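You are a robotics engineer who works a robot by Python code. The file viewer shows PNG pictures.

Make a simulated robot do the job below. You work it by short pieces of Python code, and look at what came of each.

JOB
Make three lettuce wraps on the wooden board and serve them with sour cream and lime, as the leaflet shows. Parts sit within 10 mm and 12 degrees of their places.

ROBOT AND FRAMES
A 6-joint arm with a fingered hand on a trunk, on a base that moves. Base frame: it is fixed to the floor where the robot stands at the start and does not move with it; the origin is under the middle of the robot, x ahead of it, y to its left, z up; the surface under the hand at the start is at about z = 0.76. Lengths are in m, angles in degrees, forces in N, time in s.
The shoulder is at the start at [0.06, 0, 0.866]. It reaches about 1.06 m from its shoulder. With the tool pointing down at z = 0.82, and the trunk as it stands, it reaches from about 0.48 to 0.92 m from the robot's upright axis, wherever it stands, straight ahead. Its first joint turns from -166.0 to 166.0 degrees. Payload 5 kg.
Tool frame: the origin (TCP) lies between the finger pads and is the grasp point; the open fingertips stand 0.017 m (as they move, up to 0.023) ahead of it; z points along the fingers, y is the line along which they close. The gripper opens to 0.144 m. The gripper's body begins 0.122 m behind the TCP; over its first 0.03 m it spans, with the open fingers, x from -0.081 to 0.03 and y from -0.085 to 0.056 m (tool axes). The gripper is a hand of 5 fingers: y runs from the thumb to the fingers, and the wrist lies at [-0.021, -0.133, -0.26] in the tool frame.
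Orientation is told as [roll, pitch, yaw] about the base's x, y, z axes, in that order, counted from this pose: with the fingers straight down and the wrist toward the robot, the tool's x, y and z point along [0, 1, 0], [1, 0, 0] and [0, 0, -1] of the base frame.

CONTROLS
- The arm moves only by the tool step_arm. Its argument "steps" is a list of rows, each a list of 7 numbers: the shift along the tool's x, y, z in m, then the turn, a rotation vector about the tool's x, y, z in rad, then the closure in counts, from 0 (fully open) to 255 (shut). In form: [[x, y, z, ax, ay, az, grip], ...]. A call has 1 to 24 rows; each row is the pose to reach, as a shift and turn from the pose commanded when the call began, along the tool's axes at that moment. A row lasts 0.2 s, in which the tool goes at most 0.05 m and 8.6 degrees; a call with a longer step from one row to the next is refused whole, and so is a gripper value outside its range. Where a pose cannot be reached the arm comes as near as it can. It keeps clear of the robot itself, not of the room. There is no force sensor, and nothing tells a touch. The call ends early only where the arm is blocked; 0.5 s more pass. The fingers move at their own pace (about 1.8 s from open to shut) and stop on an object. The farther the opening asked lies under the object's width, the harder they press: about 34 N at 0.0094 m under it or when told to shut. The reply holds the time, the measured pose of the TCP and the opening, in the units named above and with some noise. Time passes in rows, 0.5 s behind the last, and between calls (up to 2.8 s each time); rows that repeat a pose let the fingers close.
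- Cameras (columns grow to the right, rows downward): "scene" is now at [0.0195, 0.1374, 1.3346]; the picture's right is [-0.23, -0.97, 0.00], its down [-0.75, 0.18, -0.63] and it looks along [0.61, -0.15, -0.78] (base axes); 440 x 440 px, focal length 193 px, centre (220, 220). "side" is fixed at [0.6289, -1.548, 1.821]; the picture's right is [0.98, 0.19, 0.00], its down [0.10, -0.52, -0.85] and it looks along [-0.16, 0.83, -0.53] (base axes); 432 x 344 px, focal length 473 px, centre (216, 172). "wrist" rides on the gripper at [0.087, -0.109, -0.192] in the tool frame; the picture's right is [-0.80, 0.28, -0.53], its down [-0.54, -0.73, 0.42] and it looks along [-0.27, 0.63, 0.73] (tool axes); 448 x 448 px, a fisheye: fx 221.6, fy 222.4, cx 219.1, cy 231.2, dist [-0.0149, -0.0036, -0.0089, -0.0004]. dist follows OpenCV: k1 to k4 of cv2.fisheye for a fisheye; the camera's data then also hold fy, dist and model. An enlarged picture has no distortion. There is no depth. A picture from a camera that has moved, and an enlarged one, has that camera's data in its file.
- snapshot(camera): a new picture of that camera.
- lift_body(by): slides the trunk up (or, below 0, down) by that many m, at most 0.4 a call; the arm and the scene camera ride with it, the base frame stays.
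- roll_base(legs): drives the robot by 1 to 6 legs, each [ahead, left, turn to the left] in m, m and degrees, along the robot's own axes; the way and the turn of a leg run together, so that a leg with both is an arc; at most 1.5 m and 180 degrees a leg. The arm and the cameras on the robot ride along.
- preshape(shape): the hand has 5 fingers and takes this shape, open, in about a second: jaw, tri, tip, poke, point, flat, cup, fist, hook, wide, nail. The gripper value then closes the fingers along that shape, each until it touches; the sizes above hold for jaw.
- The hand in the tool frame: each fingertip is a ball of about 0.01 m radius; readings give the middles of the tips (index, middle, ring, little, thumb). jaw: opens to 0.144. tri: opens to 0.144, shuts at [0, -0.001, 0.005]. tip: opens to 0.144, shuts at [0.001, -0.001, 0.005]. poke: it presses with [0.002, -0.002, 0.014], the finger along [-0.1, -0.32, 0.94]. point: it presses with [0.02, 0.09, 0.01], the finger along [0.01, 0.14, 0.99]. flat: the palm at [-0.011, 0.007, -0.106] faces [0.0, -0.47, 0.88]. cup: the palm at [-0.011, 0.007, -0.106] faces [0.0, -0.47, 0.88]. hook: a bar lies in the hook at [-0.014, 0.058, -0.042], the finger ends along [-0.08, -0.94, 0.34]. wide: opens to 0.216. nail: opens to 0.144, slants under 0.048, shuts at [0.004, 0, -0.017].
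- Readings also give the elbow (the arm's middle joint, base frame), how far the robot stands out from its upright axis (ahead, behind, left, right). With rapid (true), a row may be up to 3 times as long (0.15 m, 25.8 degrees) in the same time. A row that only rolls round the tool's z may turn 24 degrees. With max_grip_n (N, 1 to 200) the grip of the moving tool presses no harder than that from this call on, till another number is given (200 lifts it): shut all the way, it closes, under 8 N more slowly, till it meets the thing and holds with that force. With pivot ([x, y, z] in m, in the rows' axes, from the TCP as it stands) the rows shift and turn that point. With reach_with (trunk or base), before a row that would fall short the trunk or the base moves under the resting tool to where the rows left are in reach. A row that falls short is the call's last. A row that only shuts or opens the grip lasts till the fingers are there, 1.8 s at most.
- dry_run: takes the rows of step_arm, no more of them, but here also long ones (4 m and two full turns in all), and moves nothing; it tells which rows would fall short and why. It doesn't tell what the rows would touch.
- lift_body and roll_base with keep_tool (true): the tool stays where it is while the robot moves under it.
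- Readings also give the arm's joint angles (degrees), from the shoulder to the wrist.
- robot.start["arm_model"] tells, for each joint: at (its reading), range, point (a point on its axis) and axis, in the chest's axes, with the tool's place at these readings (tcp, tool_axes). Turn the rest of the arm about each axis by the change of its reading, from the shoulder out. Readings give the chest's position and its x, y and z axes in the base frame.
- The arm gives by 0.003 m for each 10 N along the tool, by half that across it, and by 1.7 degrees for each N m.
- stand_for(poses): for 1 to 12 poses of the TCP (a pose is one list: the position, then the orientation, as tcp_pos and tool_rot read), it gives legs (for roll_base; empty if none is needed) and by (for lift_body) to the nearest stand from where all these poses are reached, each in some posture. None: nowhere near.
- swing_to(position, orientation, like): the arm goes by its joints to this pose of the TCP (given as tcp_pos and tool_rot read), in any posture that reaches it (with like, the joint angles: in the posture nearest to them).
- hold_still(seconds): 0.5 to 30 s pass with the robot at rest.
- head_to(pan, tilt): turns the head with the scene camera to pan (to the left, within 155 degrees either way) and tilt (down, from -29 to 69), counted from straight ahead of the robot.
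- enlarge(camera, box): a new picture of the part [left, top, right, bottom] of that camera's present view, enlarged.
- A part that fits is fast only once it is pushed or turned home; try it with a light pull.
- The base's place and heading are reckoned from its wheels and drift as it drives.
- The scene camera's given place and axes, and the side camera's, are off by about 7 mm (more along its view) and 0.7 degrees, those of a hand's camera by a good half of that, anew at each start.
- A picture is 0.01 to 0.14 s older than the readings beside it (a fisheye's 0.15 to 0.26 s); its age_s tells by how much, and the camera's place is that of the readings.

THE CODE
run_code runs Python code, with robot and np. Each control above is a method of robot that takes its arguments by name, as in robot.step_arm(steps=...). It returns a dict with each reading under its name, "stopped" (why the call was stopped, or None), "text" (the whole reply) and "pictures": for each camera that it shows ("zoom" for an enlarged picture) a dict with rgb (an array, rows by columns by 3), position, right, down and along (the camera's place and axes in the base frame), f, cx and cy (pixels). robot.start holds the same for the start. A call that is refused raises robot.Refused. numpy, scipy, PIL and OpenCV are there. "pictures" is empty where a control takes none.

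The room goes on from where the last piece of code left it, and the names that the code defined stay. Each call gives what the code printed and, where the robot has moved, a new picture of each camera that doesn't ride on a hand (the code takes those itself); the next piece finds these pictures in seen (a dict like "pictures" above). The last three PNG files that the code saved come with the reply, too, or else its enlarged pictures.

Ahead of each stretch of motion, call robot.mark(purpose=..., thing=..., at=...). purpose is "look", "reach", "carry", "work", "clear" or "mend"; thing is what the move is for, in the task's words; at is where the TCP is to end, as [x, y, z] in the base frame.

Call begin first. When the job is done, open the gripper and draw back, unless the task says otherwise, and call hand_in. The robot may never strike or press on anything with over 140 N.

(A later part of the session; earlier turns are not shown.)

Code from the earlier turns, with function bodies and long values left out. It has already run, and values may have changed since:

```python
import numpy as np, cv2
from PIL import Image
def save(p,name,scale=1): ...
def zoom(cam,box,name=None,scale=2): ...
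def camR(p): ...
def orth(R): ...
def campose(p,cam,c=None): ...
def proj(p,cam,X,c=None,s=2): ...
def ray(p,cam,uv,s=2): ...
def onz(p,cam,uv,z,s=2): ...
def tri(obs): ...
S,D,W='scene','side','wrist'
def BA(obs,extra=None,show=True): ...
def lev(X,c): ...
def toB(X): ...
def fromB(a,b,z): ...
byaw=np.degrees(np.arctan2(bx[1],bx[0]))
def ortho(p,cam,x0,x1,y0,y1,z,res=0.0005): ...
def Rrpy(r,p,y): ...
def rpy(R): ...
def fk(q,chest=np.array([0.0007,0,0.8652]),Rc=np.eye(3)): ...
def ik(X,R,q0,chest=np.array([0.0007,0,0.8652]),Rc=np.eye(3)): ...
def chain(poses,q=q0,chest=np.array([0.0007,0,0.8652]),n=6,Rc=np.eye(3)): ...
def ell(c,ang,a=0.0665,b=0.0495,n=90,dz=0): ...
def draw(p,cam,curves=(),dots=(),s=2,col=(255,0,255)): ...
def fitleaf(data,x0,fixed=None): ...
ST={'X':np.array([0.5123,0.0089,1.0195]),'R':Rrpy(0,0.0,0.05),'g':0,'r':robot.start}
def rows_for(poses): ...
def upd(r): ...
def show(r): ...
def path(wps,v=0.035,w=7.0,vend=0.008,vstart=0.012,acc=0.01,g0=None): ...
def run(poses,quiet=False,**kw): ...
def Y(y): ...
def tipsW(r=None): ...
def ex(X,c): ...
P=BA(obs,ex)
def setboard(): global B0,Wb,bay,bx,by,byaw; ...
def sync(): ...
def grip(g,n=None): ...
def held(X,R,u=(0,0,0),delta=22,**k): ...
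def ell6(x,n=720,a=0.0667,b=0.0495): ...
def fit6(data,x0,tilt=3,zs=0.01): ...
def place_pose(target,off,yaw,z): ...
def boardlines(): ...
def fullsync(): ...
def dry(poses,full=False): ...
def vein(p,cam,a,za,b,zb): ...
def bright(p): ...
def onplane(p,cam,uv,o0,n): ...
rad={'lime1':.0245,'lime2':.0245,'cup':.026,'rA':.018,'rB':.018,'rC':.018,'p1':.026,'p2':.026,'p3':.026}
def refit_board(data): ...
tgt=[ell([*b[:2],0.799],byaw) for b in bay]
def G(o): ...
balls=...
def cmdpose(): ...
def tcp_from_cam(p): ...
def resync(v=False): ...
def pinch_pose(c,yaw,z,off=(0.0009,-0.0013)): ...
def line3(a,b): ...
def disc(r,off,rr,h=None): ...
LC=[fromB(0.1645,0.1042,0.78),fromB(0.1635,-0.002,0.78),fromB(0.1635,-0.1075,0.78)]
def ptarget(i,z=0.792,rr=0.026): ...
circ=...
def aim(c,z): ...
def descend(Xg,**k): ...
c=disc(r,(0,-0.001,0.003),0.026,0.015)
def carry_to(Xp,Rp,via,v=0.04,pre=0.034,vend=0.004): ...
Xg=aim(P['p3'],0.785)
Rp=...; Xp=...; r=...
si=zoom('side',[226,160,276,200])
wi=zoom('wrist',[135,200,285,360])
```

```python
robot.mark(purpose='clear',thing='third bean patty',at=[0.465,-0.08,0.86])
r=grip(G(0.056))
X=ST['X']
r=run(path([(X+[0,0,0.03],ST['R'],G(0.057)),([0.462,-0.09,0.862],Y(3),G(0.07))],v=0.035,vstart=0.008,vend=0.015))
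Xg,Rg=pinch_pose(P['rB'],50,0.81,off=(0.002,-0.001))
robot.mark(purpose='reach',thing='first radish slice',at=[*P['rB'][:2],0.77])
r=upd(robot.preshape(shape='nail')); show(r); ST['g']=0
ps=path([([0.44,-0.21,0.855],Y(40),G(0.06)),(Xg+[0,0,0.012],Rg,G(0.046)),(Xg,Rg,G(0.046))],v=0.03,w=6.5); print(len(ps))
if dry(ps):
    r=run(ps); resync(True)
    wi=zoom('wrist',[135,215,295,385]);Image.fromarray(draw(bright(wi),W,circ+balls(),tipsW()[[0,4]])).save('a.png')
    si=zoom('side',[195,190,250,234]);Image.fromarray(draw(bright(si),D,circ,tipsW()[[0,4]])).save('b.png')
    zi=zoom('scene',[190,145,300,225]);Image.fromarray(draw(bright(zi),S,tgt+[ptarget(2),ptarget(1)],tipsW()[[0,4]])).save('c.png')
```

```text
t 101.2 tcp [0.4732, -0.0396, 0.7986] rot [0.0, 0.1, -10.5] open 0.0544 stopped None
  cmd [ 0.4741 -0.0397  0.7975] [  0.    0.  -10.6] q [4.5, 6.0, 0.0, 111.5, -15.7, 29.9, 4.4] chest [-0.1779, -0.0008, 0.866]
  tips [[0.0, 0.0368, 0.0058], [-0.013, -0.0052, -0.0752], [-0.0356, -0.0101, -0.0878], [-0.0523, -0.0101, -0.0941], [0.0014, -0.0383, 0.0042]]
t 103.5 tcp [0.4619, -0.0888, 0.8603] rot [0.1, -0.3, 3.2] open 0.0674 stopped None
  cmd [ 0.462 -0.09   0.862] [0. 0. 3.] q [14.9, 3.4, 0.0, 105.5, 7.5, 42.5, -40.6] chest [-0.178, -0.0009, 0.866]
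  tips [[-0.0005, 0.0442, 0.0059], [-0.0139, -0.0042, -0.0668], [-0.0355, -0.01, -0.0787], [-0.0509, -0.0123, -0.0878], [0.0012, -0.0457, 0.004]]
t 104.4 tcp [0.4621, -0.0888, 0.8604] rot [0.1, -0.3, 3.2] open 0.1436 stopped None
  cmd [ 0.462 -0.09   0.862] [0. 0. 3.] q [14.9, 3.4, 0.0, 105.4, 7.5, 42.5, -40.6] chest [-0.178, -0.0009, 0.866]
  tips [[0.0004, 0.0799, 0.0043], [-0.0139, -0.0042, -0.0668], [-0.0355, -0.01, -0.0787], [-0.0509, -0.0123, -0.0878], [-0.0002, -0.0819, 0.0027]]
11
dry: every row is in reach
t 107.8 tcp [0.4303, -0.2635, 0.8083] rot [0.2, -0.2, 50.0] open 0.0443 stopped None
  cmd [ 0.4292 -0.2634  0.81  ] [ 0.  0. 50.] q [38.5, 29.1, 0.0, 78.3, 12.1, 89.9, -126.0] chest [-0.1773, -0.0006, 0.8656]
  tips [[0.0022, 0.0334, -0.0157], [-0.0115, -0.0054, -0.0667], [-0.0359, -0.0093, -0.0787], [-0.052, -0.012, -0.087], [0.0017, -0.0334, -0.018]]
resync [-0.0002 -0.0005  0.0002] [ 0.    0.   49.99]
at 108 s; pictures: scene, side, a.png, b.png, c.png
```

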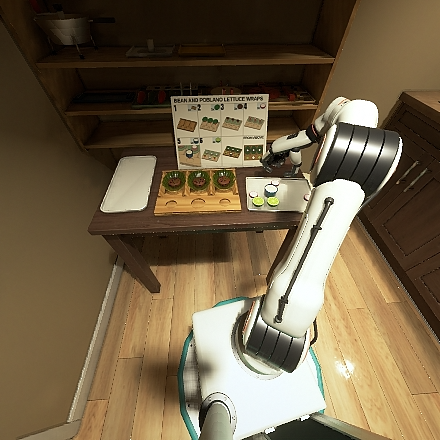

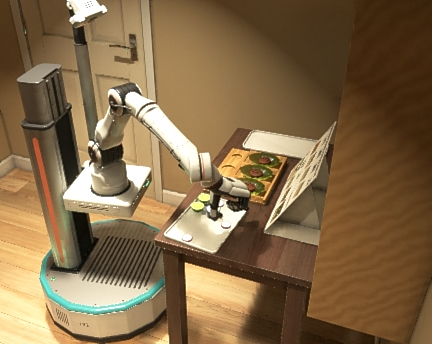

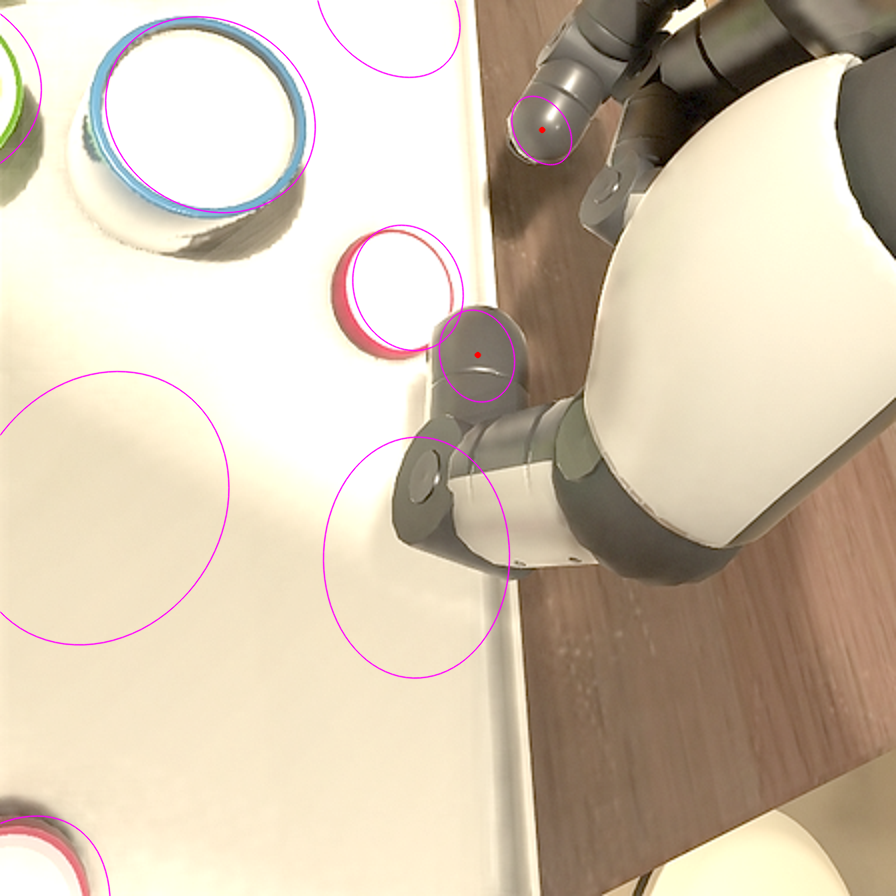

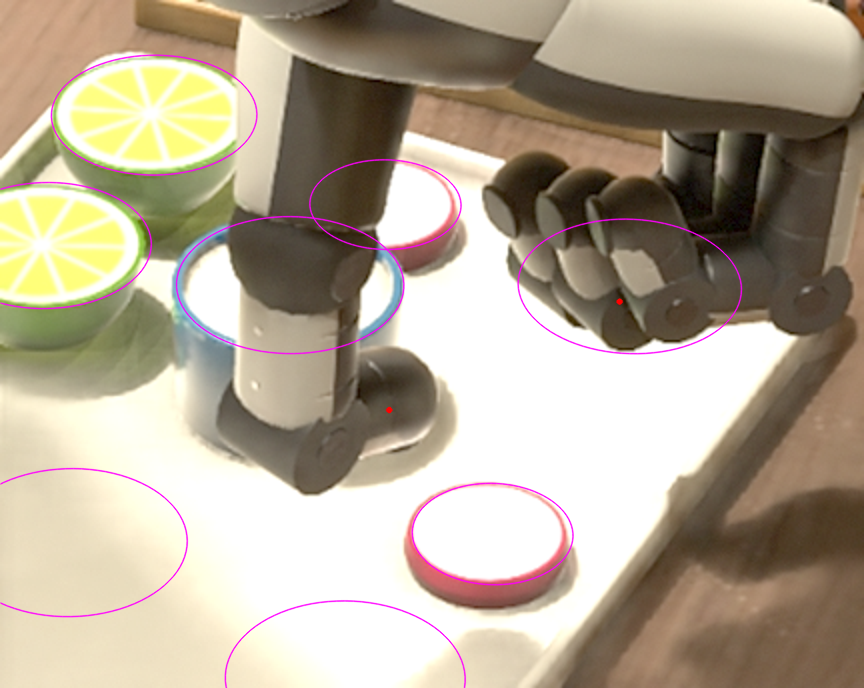

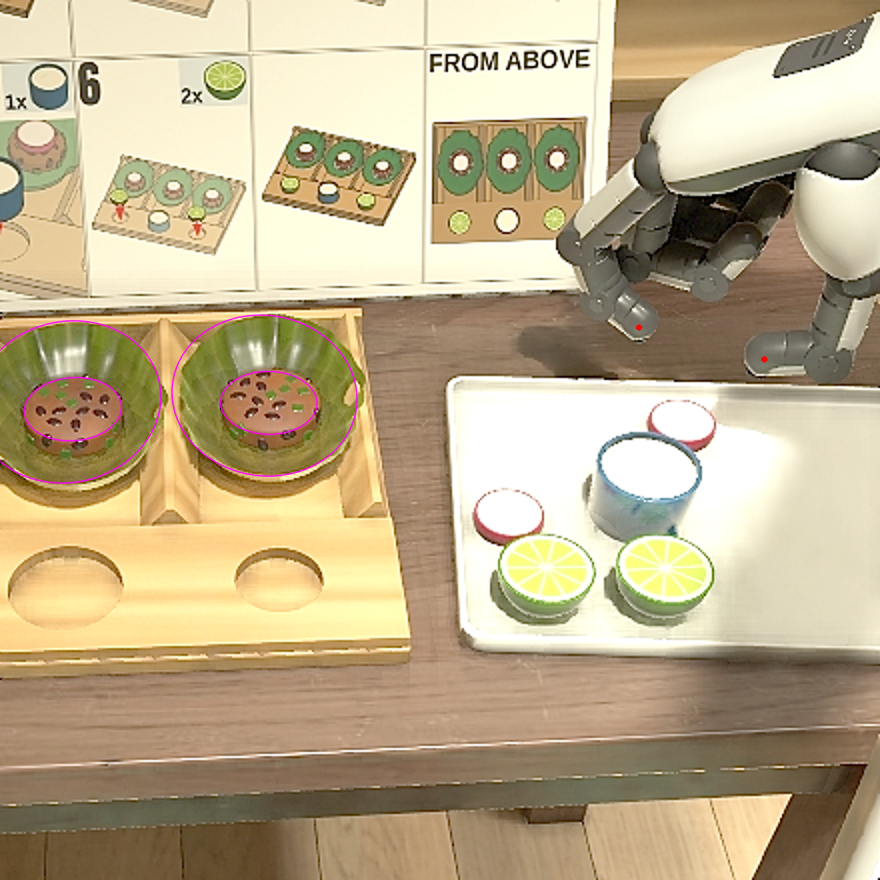

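```python
Xm,Rm=np.array(r['tcp_pos']),Rrpy(*r['tool_rot'])
sk=zoom('side',[200,200,240,232]);Image.fromarray(draw(bright(sk),D,[],tipsW()[[0,4]])).save('a.png')
zk=zoom('scene',[255,162,301,208]);Image.fromarray(draw(bright(zk),S,circ,tipsW()[[0,4]])).save('b.png')
K=tri([(wi,W,(425,475)),(zi,S,(826,362))]);print('thumb knuckle (left face)',(Rm.T@(K-Xm)).round(4))
for z in (0.82,0.825,0.83): print(z,(Rm.T@(onz(si,D,(335,447),z)-Xm)).round(4))
print('rB',tri([(wi,W,(399,291)),(si,D,(488,534)),(zi,S,(682,420))]),P['rB'])
sp=zoom('side',[230,148,280,198]);Image.fromarray(draw(bright(sp),D,[ptarget(i) for i in range(3)])).save('c.png')
```

```text
thumb knuckle (left face) [ 0.0115 -0.0645 -0.0328]
0.82 [ 0.005  -0.0459 -0.0118]
0.825 [ 0.0001 -0.0499 -0.0169]
0.83 [-0.0048 -0.0539 -0.0219]
rB [ 0.42540765 -0.26279408  0.77442798] [ 0.42698716 -0.26285024  0.77510262]
at 108 s; pictures: a.png, b.png, c.png
```

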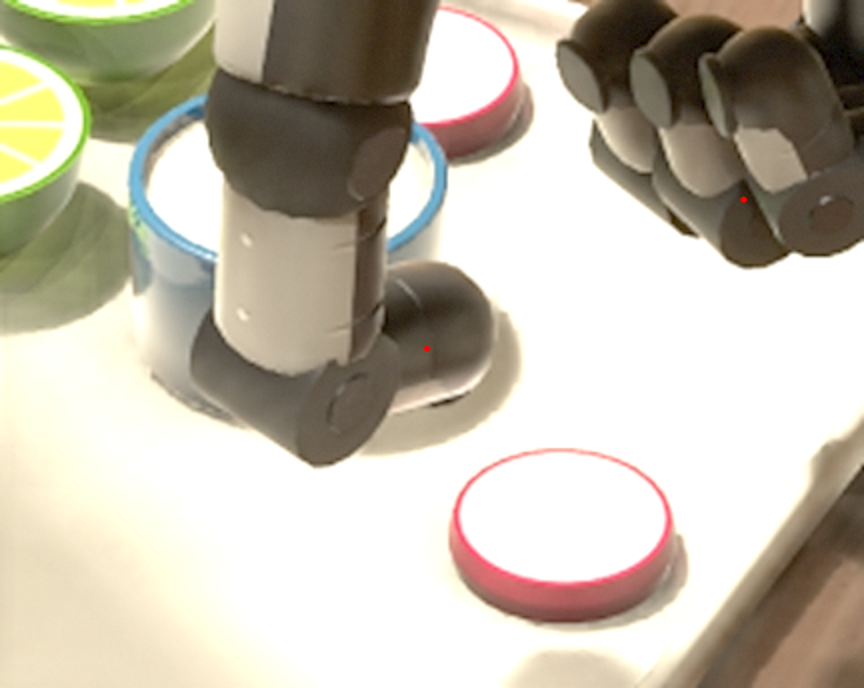

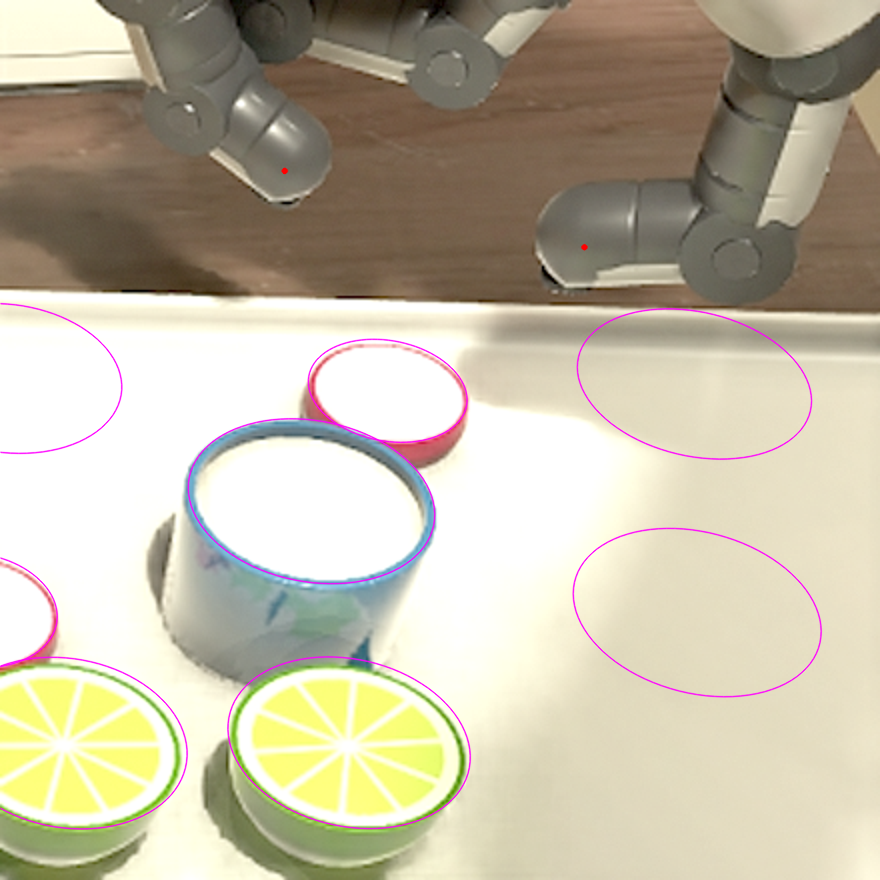

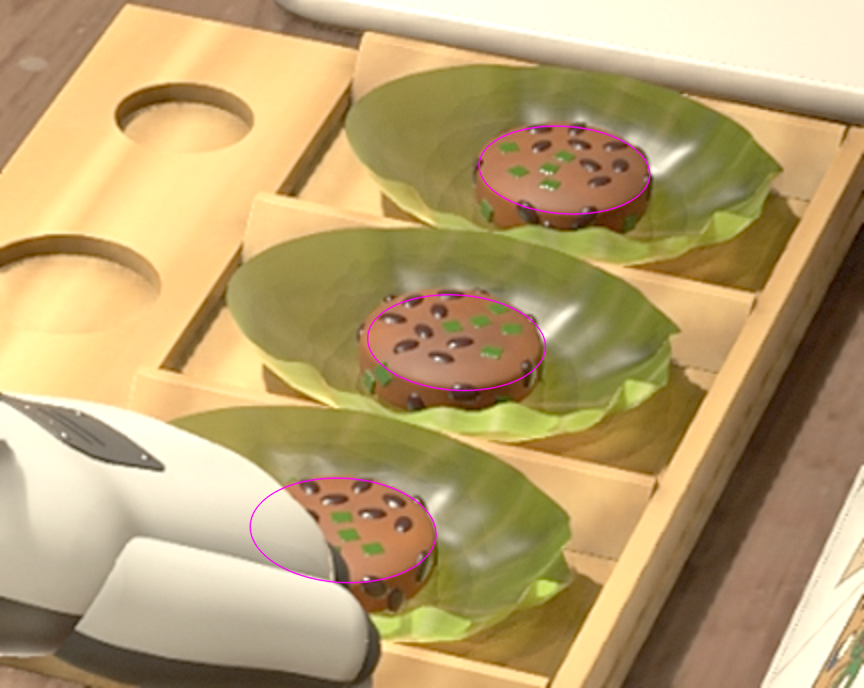

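```python
for k in rad: P[k]=P[k]+[-0.0008,0.0002,0]
circ=[ell(P[k],0,v,v) for k,v in rad.items()]
Xg=aim(P['rB'],0.7608); print(Xg)
robot.mark(purpose='reach',thing='first radish slice',at=Xg.tolist())
r=descend(Xg)
sk=zoom('side',[203,205,243,237]);Image.fromarray(draw(bright(sk),D,[],tipsW()[[0,4]])).save('a.png')
zk=zoom('scene',[255,162,301,208]);Image.fromarray(draw(zk,S,[],tipsW()[[0,4]])).save('b.png')
wk=zoom('wrist',[175,225,275,335]);Image.fromarray(draw(wk,W,[],tipsW()[[0,4]])).save('c.png')
```

```text
[ 0.4263762  -0.26415187  0.7608    ]
t 109.1 tcp [0.4274, -0.2651, 0.7614] rot [0.2, -0.2, 50.0] open 0.0443 stopped None
  cmd [ 0.4264 -0.2642  0.7608] [ 0.  0. 50.] q [38.7, 31.1, 0.0, 82.4, 15.5, 84.1, -127.9] chest [-0.1773, -0.0007, 0.8656]
  tips [[0.0022, 0.0334, -0.0157], [-0.0115, -0.0054, -0.0667], [-0.0359, -0.0093, -0.0787], [-0.052, -0.012, -0.087], [0.0017, -0.0334, -0.018]]
at 109 s; pictures: scene, side, a.png, b.png, c.png
```

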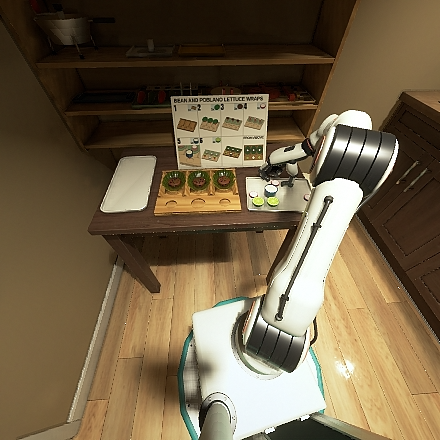

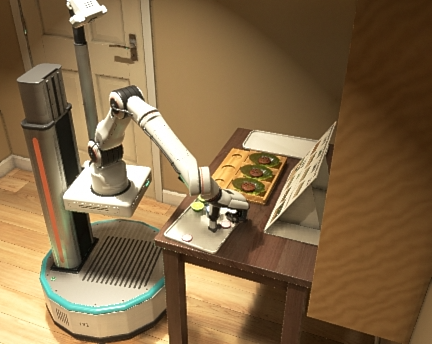

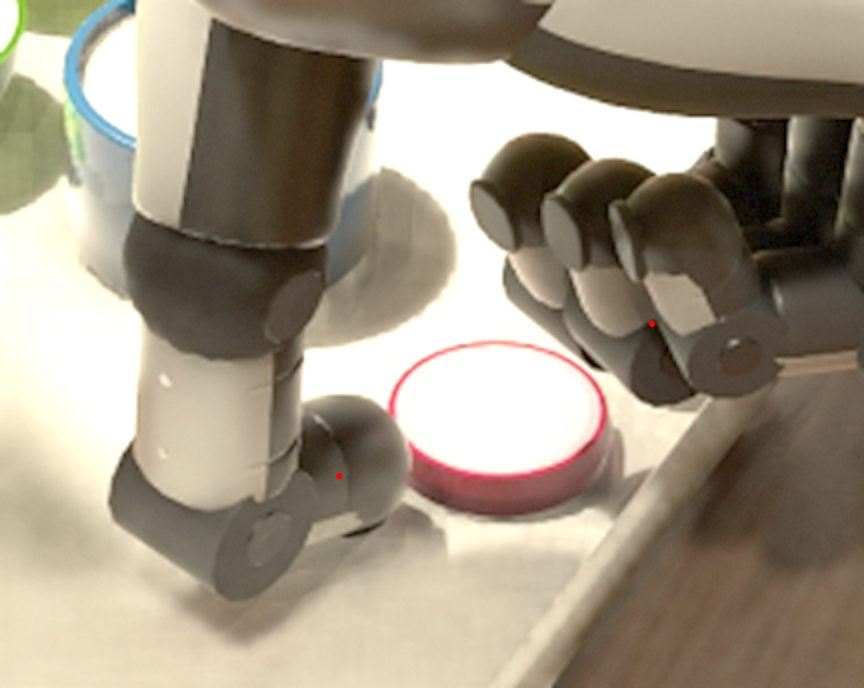

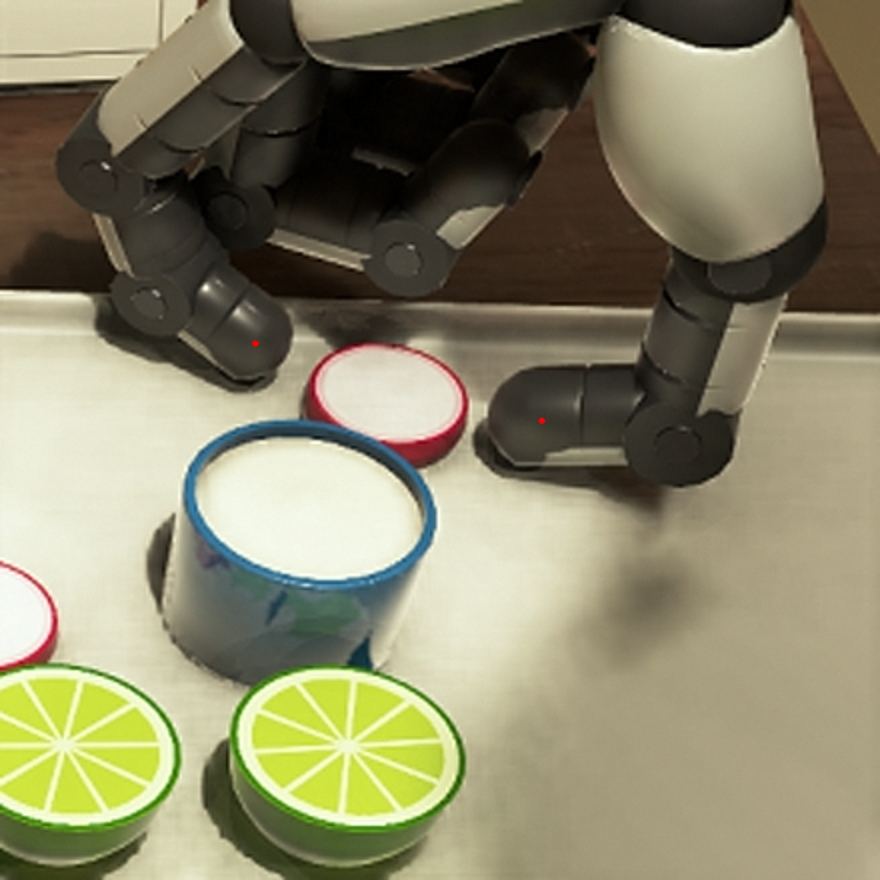

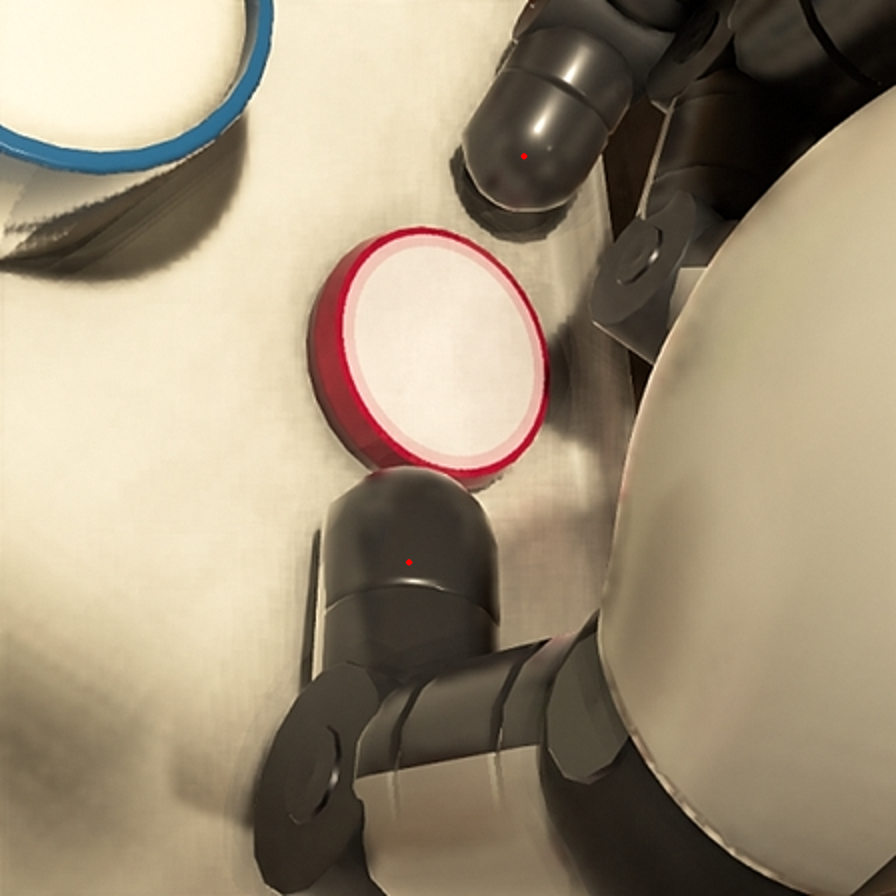

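```python
X=ST['X']-[0,0,0.0018]
r=run([(X,ST['R'],ST['g'])])
r=grip(255,5)
robot.mark(purpose='carry',thing='first radish slice',at=[*LC[0][:2],0.79])
r=run([(X+[0,0,h],ST['R'],255) for h in (0.004,0.011,0.019,0.027,0.035)])
c=disc(r,(0.002,0,-0.014),0.018,0.0075)
sk=zoom('side',[203,200,243,232]);Image.fromarray(draw(bright(sk),D,c,tipsW()[[0,4]])).save('a.png')
zk=zoom('scene',[255,162,301,208]);Image.fromarray(draw(zk,S,c,tipsW()[[0,4]])).save('b.png')
wk=zoom('wrist',[175,225,275,335]);Image.fromarray(draw(wk,W,c,tipsW()[[0,4]])).save('c.png')
```

```text
t 109.7 tcp [0.4279, -0.2646, 0.7599] rot [0.1, -0.3, 50.0] open 0.0442 stopped None
  cmd [ 0.4264 -0.2642  0.759 ] [ 0.  0. 50.] q [38.7, 31.1, 0.0, 82.5, 15.7, 83.9, -128.0] chest [-0.1774, -0.0006, 0.8656]
  tips [[0.0022, 0.0334, -0.0157], [-0.0115, -0.0054, -0.0667], [-0.0359, -0.0093, -0.0787], [-0.052, -0.012, -0.087], [0.0017, -0.0334, -0.018]]
t 111.2 tcp [0.4273, -0.2646, 0.7584] rot [0.2, -0.2, 50.0] open 0.0316 stopped None
  cmd [ 0.4264 -0.2642  0.759 ] [ 0.  0. 50.] q [38.6, 31.1, 0.0, 82.6, 15.7, 83.8, -128.0] chest [-0.1773, -0.0006, 0.8655]
  tips [[0.0028, 0.0249, -0.0164], [-0.0115, -0.0049, -0.0765], [-0.0344, -0.0096, -0.0844], [-0.0516, -0.0095, -0.0941], [0.0026, -0.0271, -0.0186]]
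t 112.6 tcp [0.426, -0.2636, 0.7942] rot [0.1, -0.2, 50.0] open 0.0301 stopped None
  cmd [ 0.4264 -0.2642  0.794 ] [ 0.  0. 50.] q [38.6, 29.2, 0.0, 80.4, 13.4, 87.7, -126.8] chest [-0.1773, -0.0006, 0.8655]
  tips [[0.0026, 0.0246, -0.016], [-0.0119, -0.0039, -0.0801], [-0.0364, -0.007, -0.091], [-0.052, -0.0091, -0.0985], [0.0026, -0.0271, -0.0186]]
at 113 s; pictures: scene, side, a.png, b.png, c.png
```

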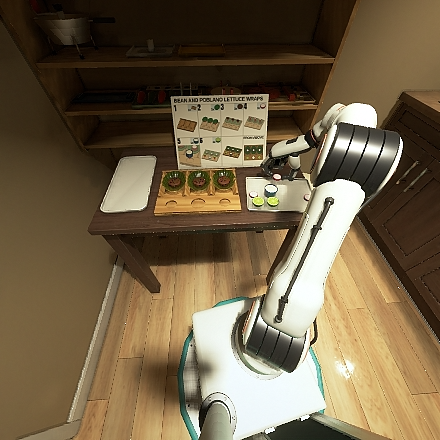

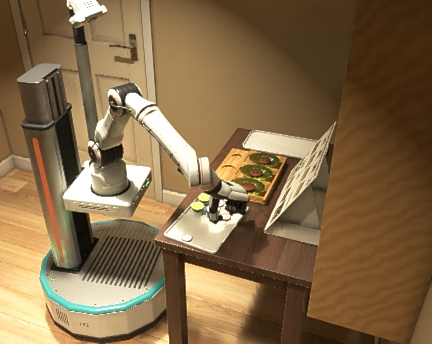

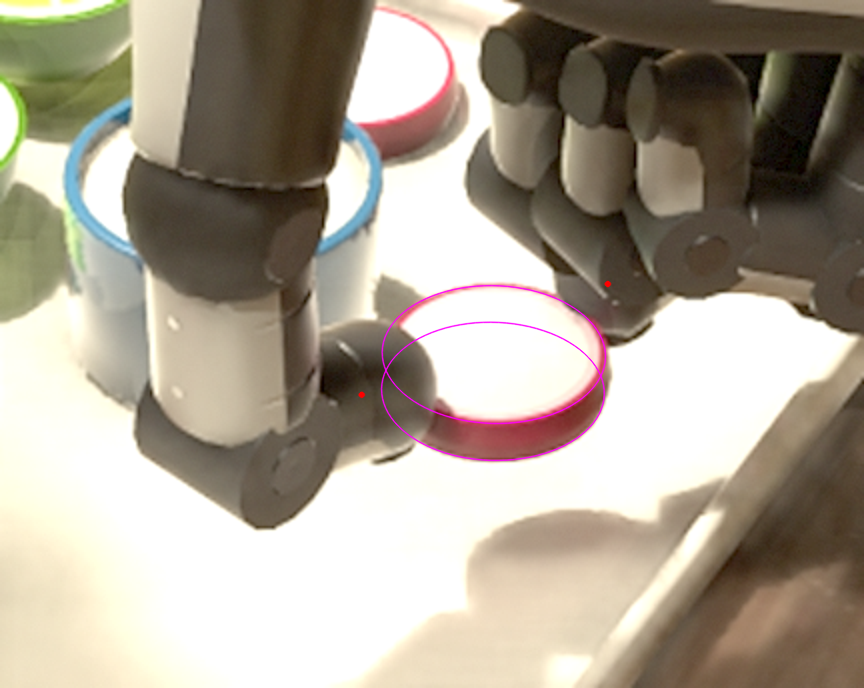

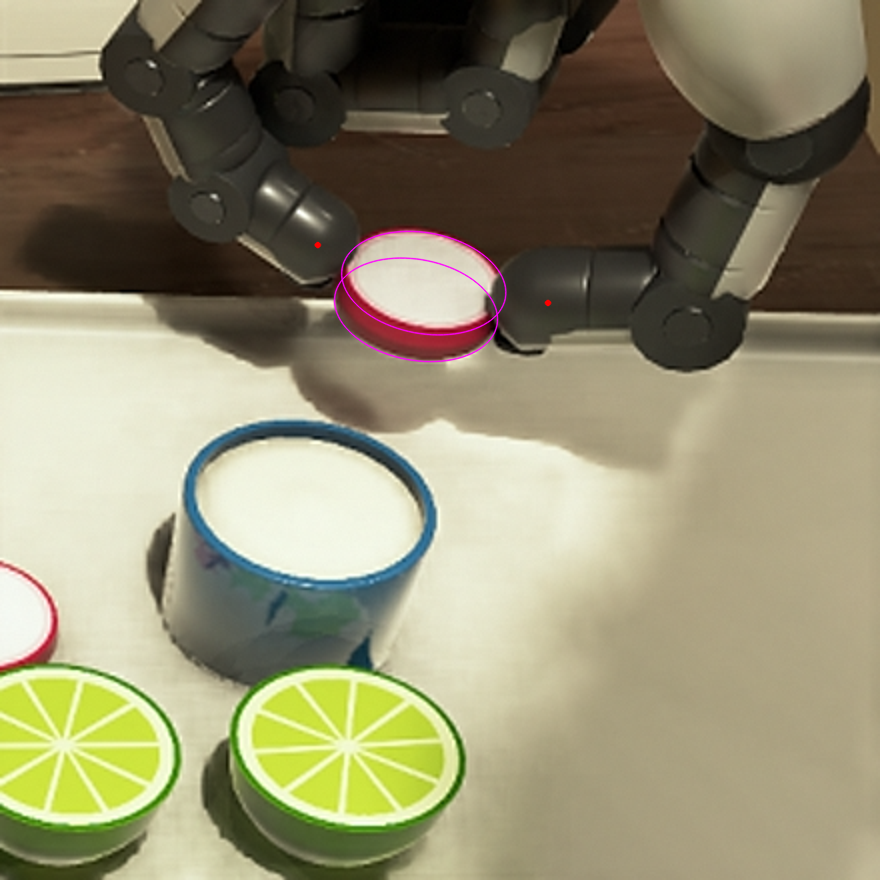

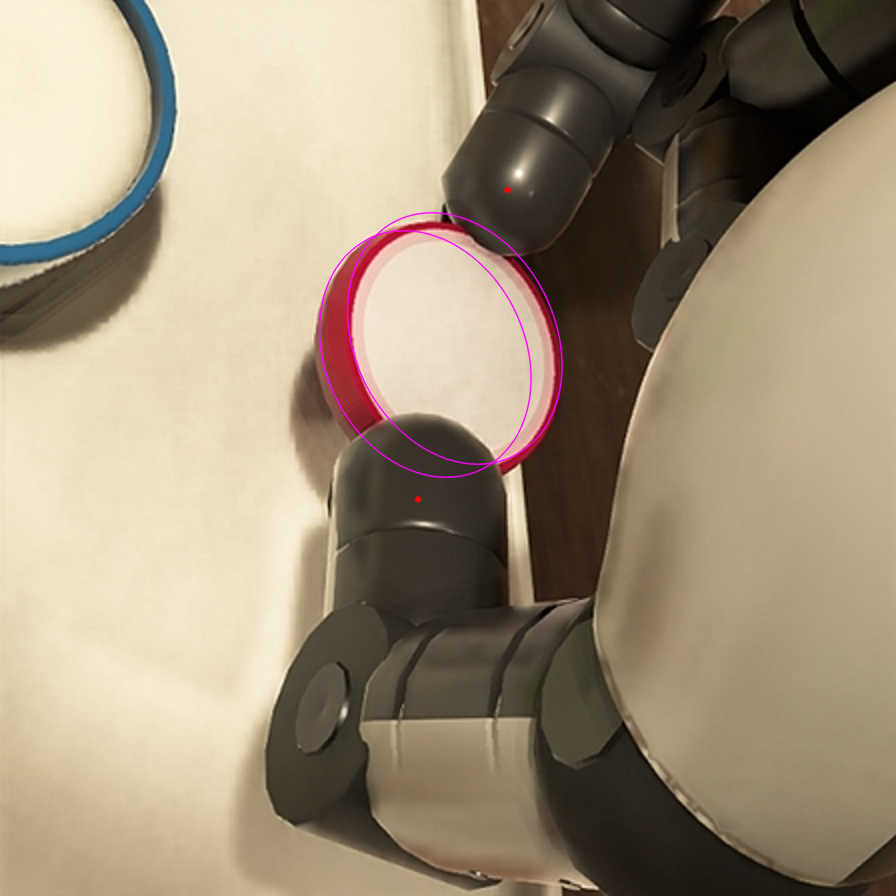

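```python
PC=[LC[0]+[-0.001,0,0],LC[1]+[-0.0012,0,0],LC[2]+[0,0,0]]
def rtarget(i): return ell([*PC[i][:2],0.800],0,0.018,0.018)
Xp,Rp=place_pose(PC[0],(0.002,0),0,0.7885)
robot.mark(purpose='carry',thing='first radish slice',at=Xp.tolist())
X=ST['X']
ps=path([(X+[0.006,0.025,0.028],Y(46),255),([0.48,-0.02,0.838],Y(20),255),(Xp+[-0.002,-0.008,0.028],Y(1),255),(Xp+[0,0,0.01],Rp,255),(Xp,Rp,255)],v=0.038,w=7,vend=0.004,vstart=0.008,acc=0.008); print(len(ps))
if dry(ps):
    r=run(ps)
    wi=zoom('wrist',[165,215,285,345]);Image.fromarray(draw(bright(wi),W,[rtarget(0)],tipsW()[[0,4]])).save('a.png')
    si=zoom('side',[243,141,287,176]);Image.fromarray(draw(bright(si),D,[rtarget(0)],tipsW()[[0,4]])).save('b.png')
    zi=zoom('scene',[155,160,195,200]);Image.fromarray(draw(bright(zi),S,[rtarget(0)],tipsW()[[0,4]])).save('c.png')
```

```text
18
dry: every row is in reach
t 116.5 tcp [0.5132, 0.1686, 0.7885] rot [-0.1, -0.1, 0.3] open 0.0302 stopped None
  cmd [0.513  0.1662 0.7885] [0. 0. 0.] q [-16.5, 15.5, 0.0, 100.8, -28.8, 33.7, 22.2] chest [-0.1771, 0.0003, 0.8652]
  tips [[0.0026, 0.0246, -0.016], [-0.0119, -0.0039, -0.0801], [-0.0364, -0.007, -0.091], [-0.052, -0.0091, -0.0985], [0.0026, -0.0271, -0.0186]]
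at 117 s; pictures: scene, side, a.png, b.png, c.png
```

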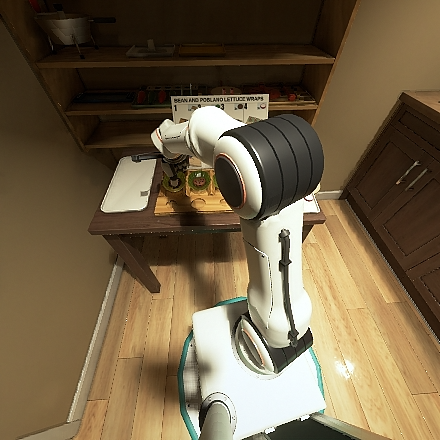

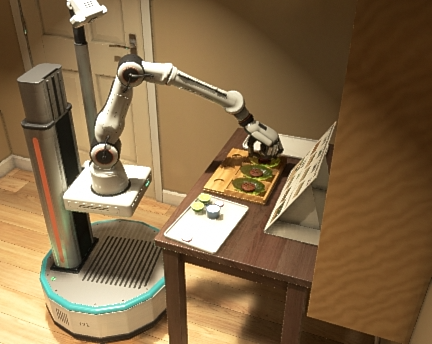

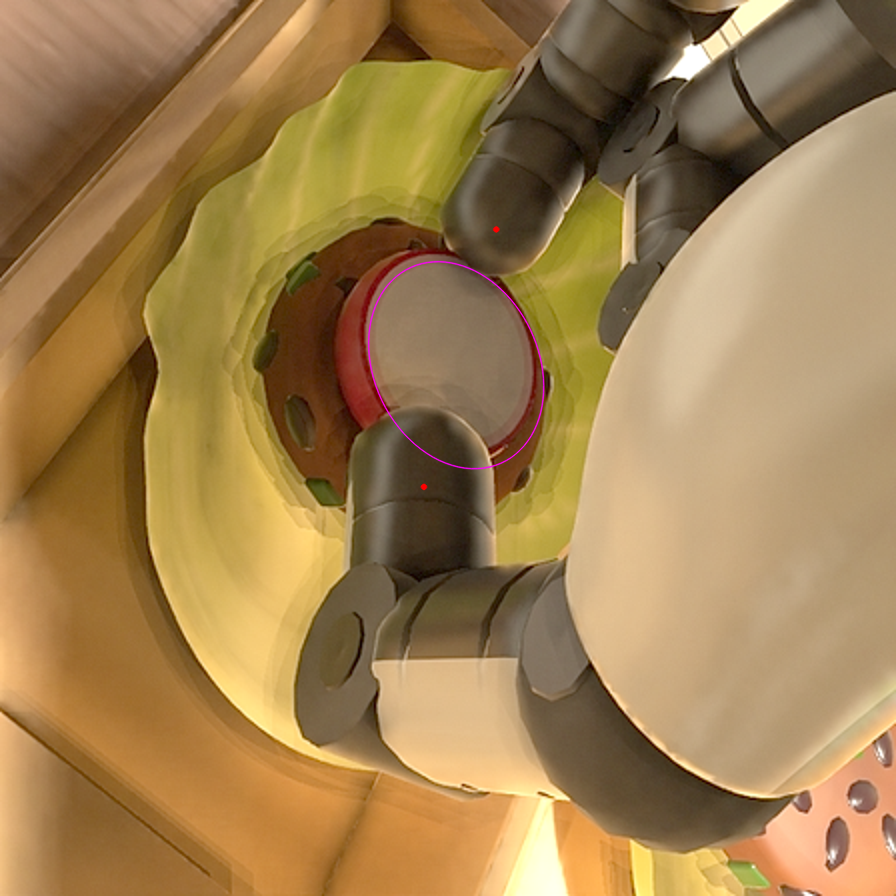

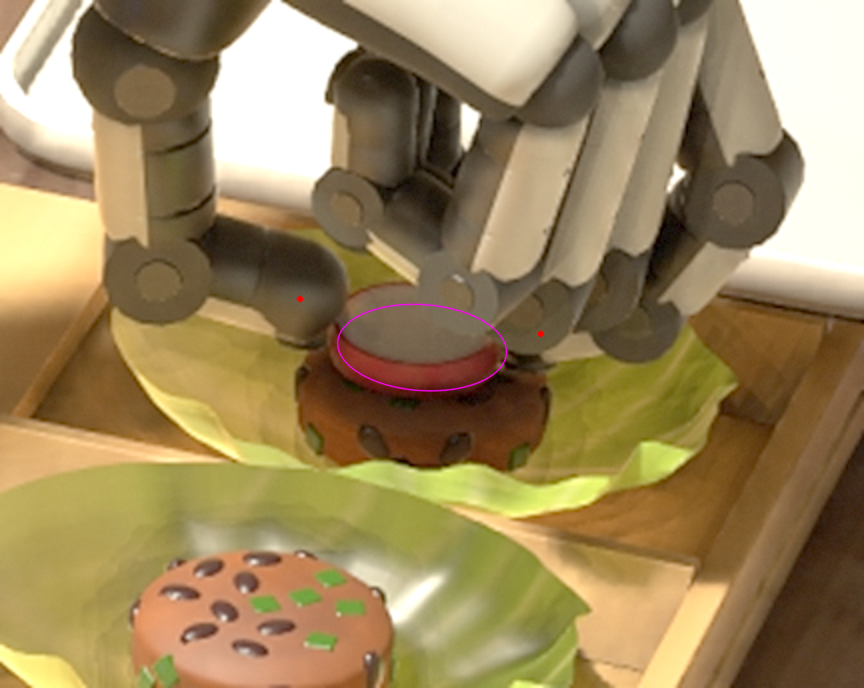

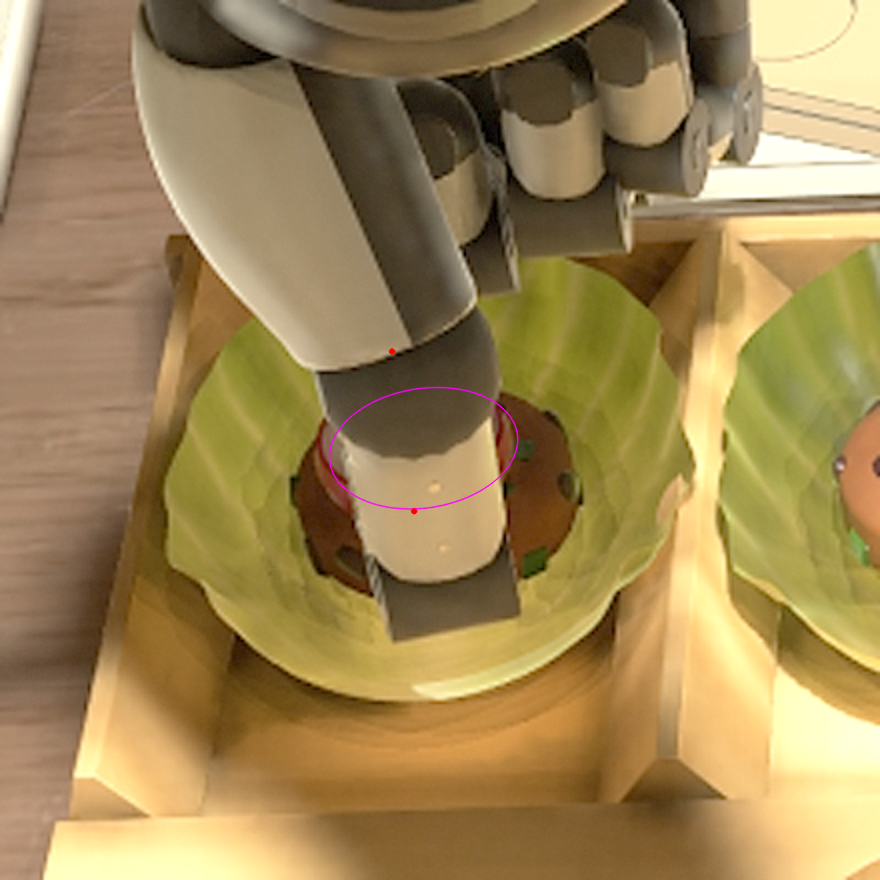

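```python
X=ST['X']+[0,-0.0025,-0.0022]
robot.mark(purpose='carry',thing='first radish slice',at=X.tolist())
r=run([(X,ST['R'],255)],quiet=True)
robot.mark(purpose='clear',thing='first radish slice',at=(X+[0,0,0.03]).tolist())
r=grip(G(0.045))
Xg,Rg=pinch_pose(P['rC'],-15.5,0.785,off=(0.002,0))
ps=path([(X+[0,0,0.025],ST['R'],G(0.046)),([0.42,-0.10,0.842],Y(-8),G(0.046)),(Xg+[0.005,0.012,0.028],Rg,G(0.046)),(Xg,Rg,G(0.046))],v=0.046,w=7.5,vstart=0.008); print(len(ps))
if dry(ps+[(Xg-[0,0,0.026],Rg,G(0.046))]):
    robot.mark(purpose='reach',thing='second radish slice',at=[Xg[0],Xg[1],0.759])
    r=run(ps); resync(True)
    wi=zoom('wrist',[135,215,295,385]);Image.fromarray(draw(wi,W,circ+balls(),tipsW()[[0,4]])).save('a.png')
    si=zoom('side',[160,205,220,253]);Image.fromarray(draw(si,D,circ,tipsW()[[0,4]])).save('b.png')
    zi=zoom('scene',[152,150,242,220]);Image.fromarray(draw(bright(zi),S,tgt+[rtarget(0)]+boardlines())).save('c.png')
```

```text
t 119.3 tcp [0.513, 0.1633, 0.7872] rot [-0.1, -0.1, 0.3] open 0.0431 stopped None
  cmd [0.513  0.1637 0.7863] [0. 0. 0.] q [-16.0, 15.4, 0.0, 101.4, -28.4, 33.1, 22.0] chest [-0.1771, 0.0003, 0.8652]
  tips [[0.002, 0.0323, -0.0167], [-0.0118, -0.0048, -0.0665], [-0.0364, -0.0104, -0.0795], [-0.0517, -0.0107, -0.0879], [0.0019, -0.0339, -0.0189]]
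19
dry: every row is in reach
t 124.3 tcp [0.3097, -0.3616, 0.7851] rot [0.0, 0.3, -15.4] open 0.0436 stopped None
  cmd [ 0.3089 -0.3611  0.785 ] [  0.    0.  -15.5] q [49.6, 6.1, 0.0, 113.3, 26.1, 40.1, -70.2] chest [-0.1776, -0.0027, 0.8671]
  tips [[0.0021, 0.0327, -0.0161], [-0.0118, -0.0048, -0.0665], [-0.0364, -0.0104, -0.0795], [-0.0517, -0.0107, -0.0879], [0.0019, -0.0339, -0.0189]]
resync [ 0.0003  0.0002 -0.0002] [ -0.     0.04 -15.5 ]
at 124 s; pictures: scene, side, a.png, b.png, c.png
```

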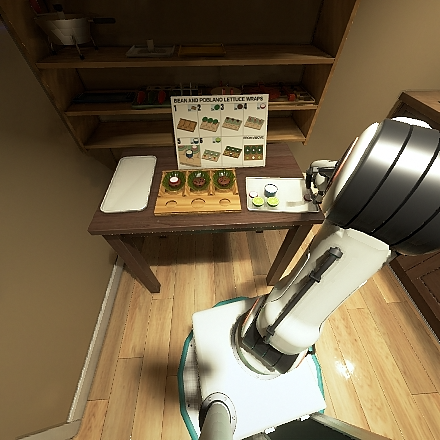

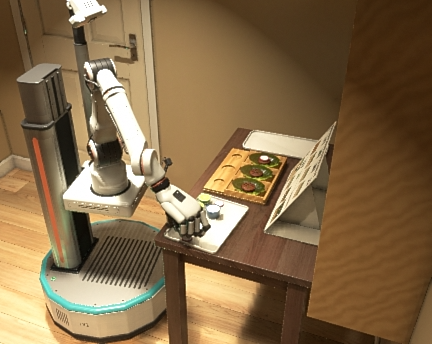

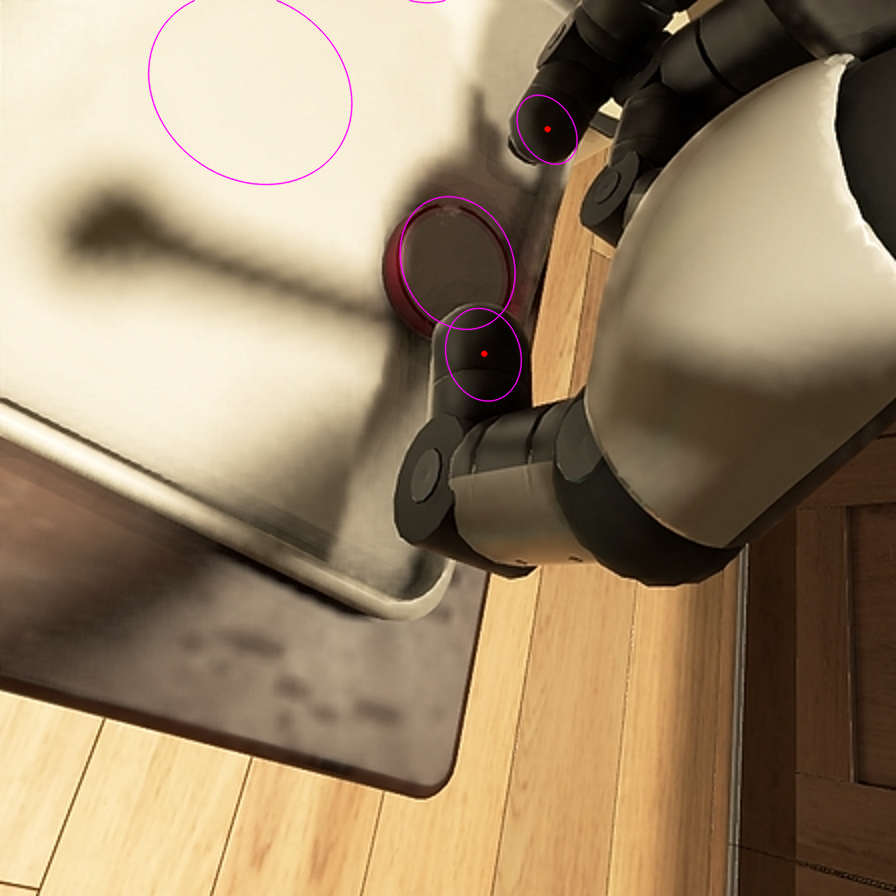

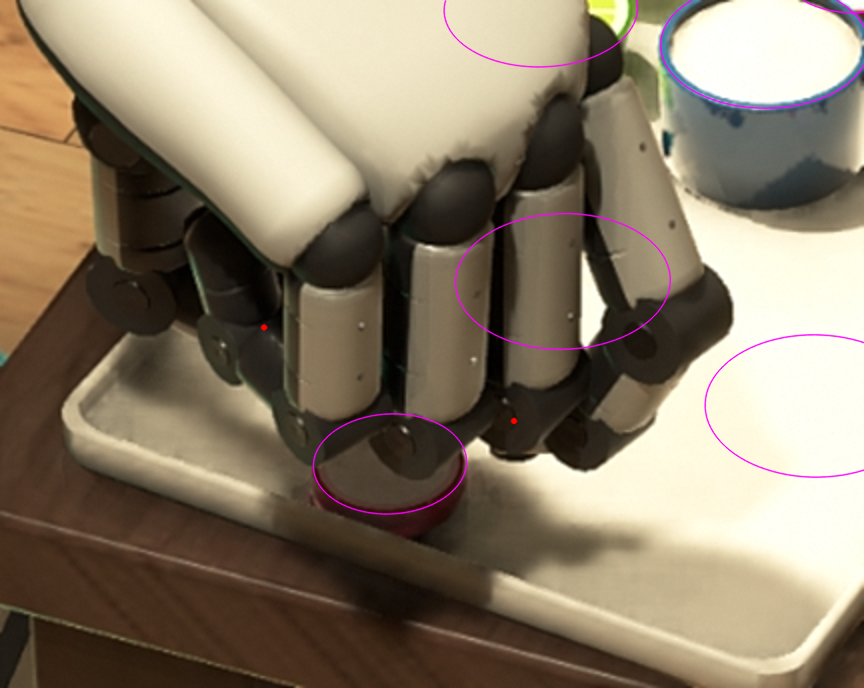

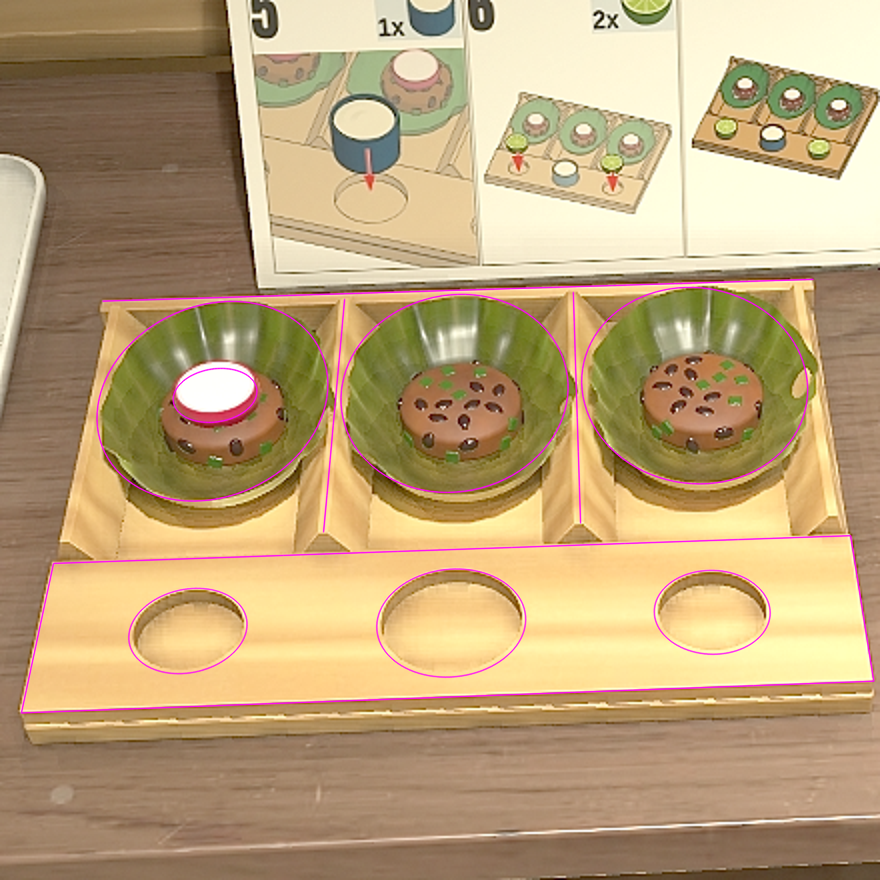

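```python
sp=zoom('side',[245,143,285,175]);Image.fromarray(draw(bright(sp),D,[rtarget(0),ptarget(0)])).save('a.png')
Xg=aim(P['rC']+[-0.001,0.0003,0],0.7592); print(Xg)
robot.mark(purpose='reach',thing='second radish slice',at=Xg.tolist())
r=descend(Xg)
if abs(r['tcp_pos'][2]-Xg[2])<0.003:
    r=grip(255,5)
    robot.mark(purpose='carry',thing='second radish slice',at=[*LC[1][:2],0.787])
    r=run([(Xg+[0,0,h],ST['R'],255) for h in (0.004,0.011,0.019,0.027,0.035)])
c=disc(r,(0.002,0,-0.014),0.018,0.0075)
sk=zoom('side',[168,212,208,244]);Image.fromarray(draw(bright(sk),D,c,tipsW()[[0,4]])).save('b.png')
wk=zoom('wrist',[175,225,275,335]);Image.fromarray(draw(bright(wk),W,c,tipsW()[[0,4]])).save('c.png')
```

```text
[ 0.30776963 -0.36031021  0.7592    ]
t 125.4 tcp [0.3077, -0.3611, 0.7596] rot [0.0, 0.3, -15.3] open 0.0437 stopped None
  cmd [ 0.3078 -0.3603  0.7592] [ -0.    0.  -15.5] q [49.7, 7.8, 0.0, 115.2, 30.5, 36.9, -73.6] chest [-0.1776, -0.0027, 0.8671]
  tips [[0.0021, 0.0327, -0.0161], [-0.0118, -0.0048, -0.0665], [-0.0364, -0.0104, -0.0795], [-0.0517, -0.0107, -0.0879], [0.0019, -0.0339, -0.0189]]
t 126.7 tcp [0.3074, -0.361, 0.7592] rot [0.0, 0.3, -15.4] open 0.0312 stopped None
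  cmd [ 0.3078 -0.3603  0.7592] [ -0.    0.  -15.5] q [49.7, 7.8, 0.0, 115.2, 30.5, 36.9, -73.6] chest [-0.1776, -0.0027, 0.8671]
  tips [[0.0031, 0.0247, -0.016], [-0.0125, -0.0049, -0.073], [-0.0351, -0.0096, -0.0826], [-0.0509, -0.0102, -0.0932], [0.0022, -0.0274, -0.0175]]
t 128.1 tcp [0.3076, -0.3608, 0.7928] rot [-0.1, 0.3, -15.4] open 0.0295 stopped None
  cmd [ 0.3078 -0.3603  0.7942] [ -0.    0.  -15.5] q [49.7, 5.3, 0.0, 112.9, 24.9, 41.2, -69.5] chest [-0.1776, -0.0026, 0.8671]
  tips [[0.0032, 0.0242, -0.0166], [-0.0119, -0.0041, -0.0811], [-0.0363, -0.0067, -0.0905], [-0.0516, -0.0084, -0.0978], [0.0022, -0.0274, -0.0175]]
at 128 s; pictures: scene, side, a.png, b.png, c.png
```

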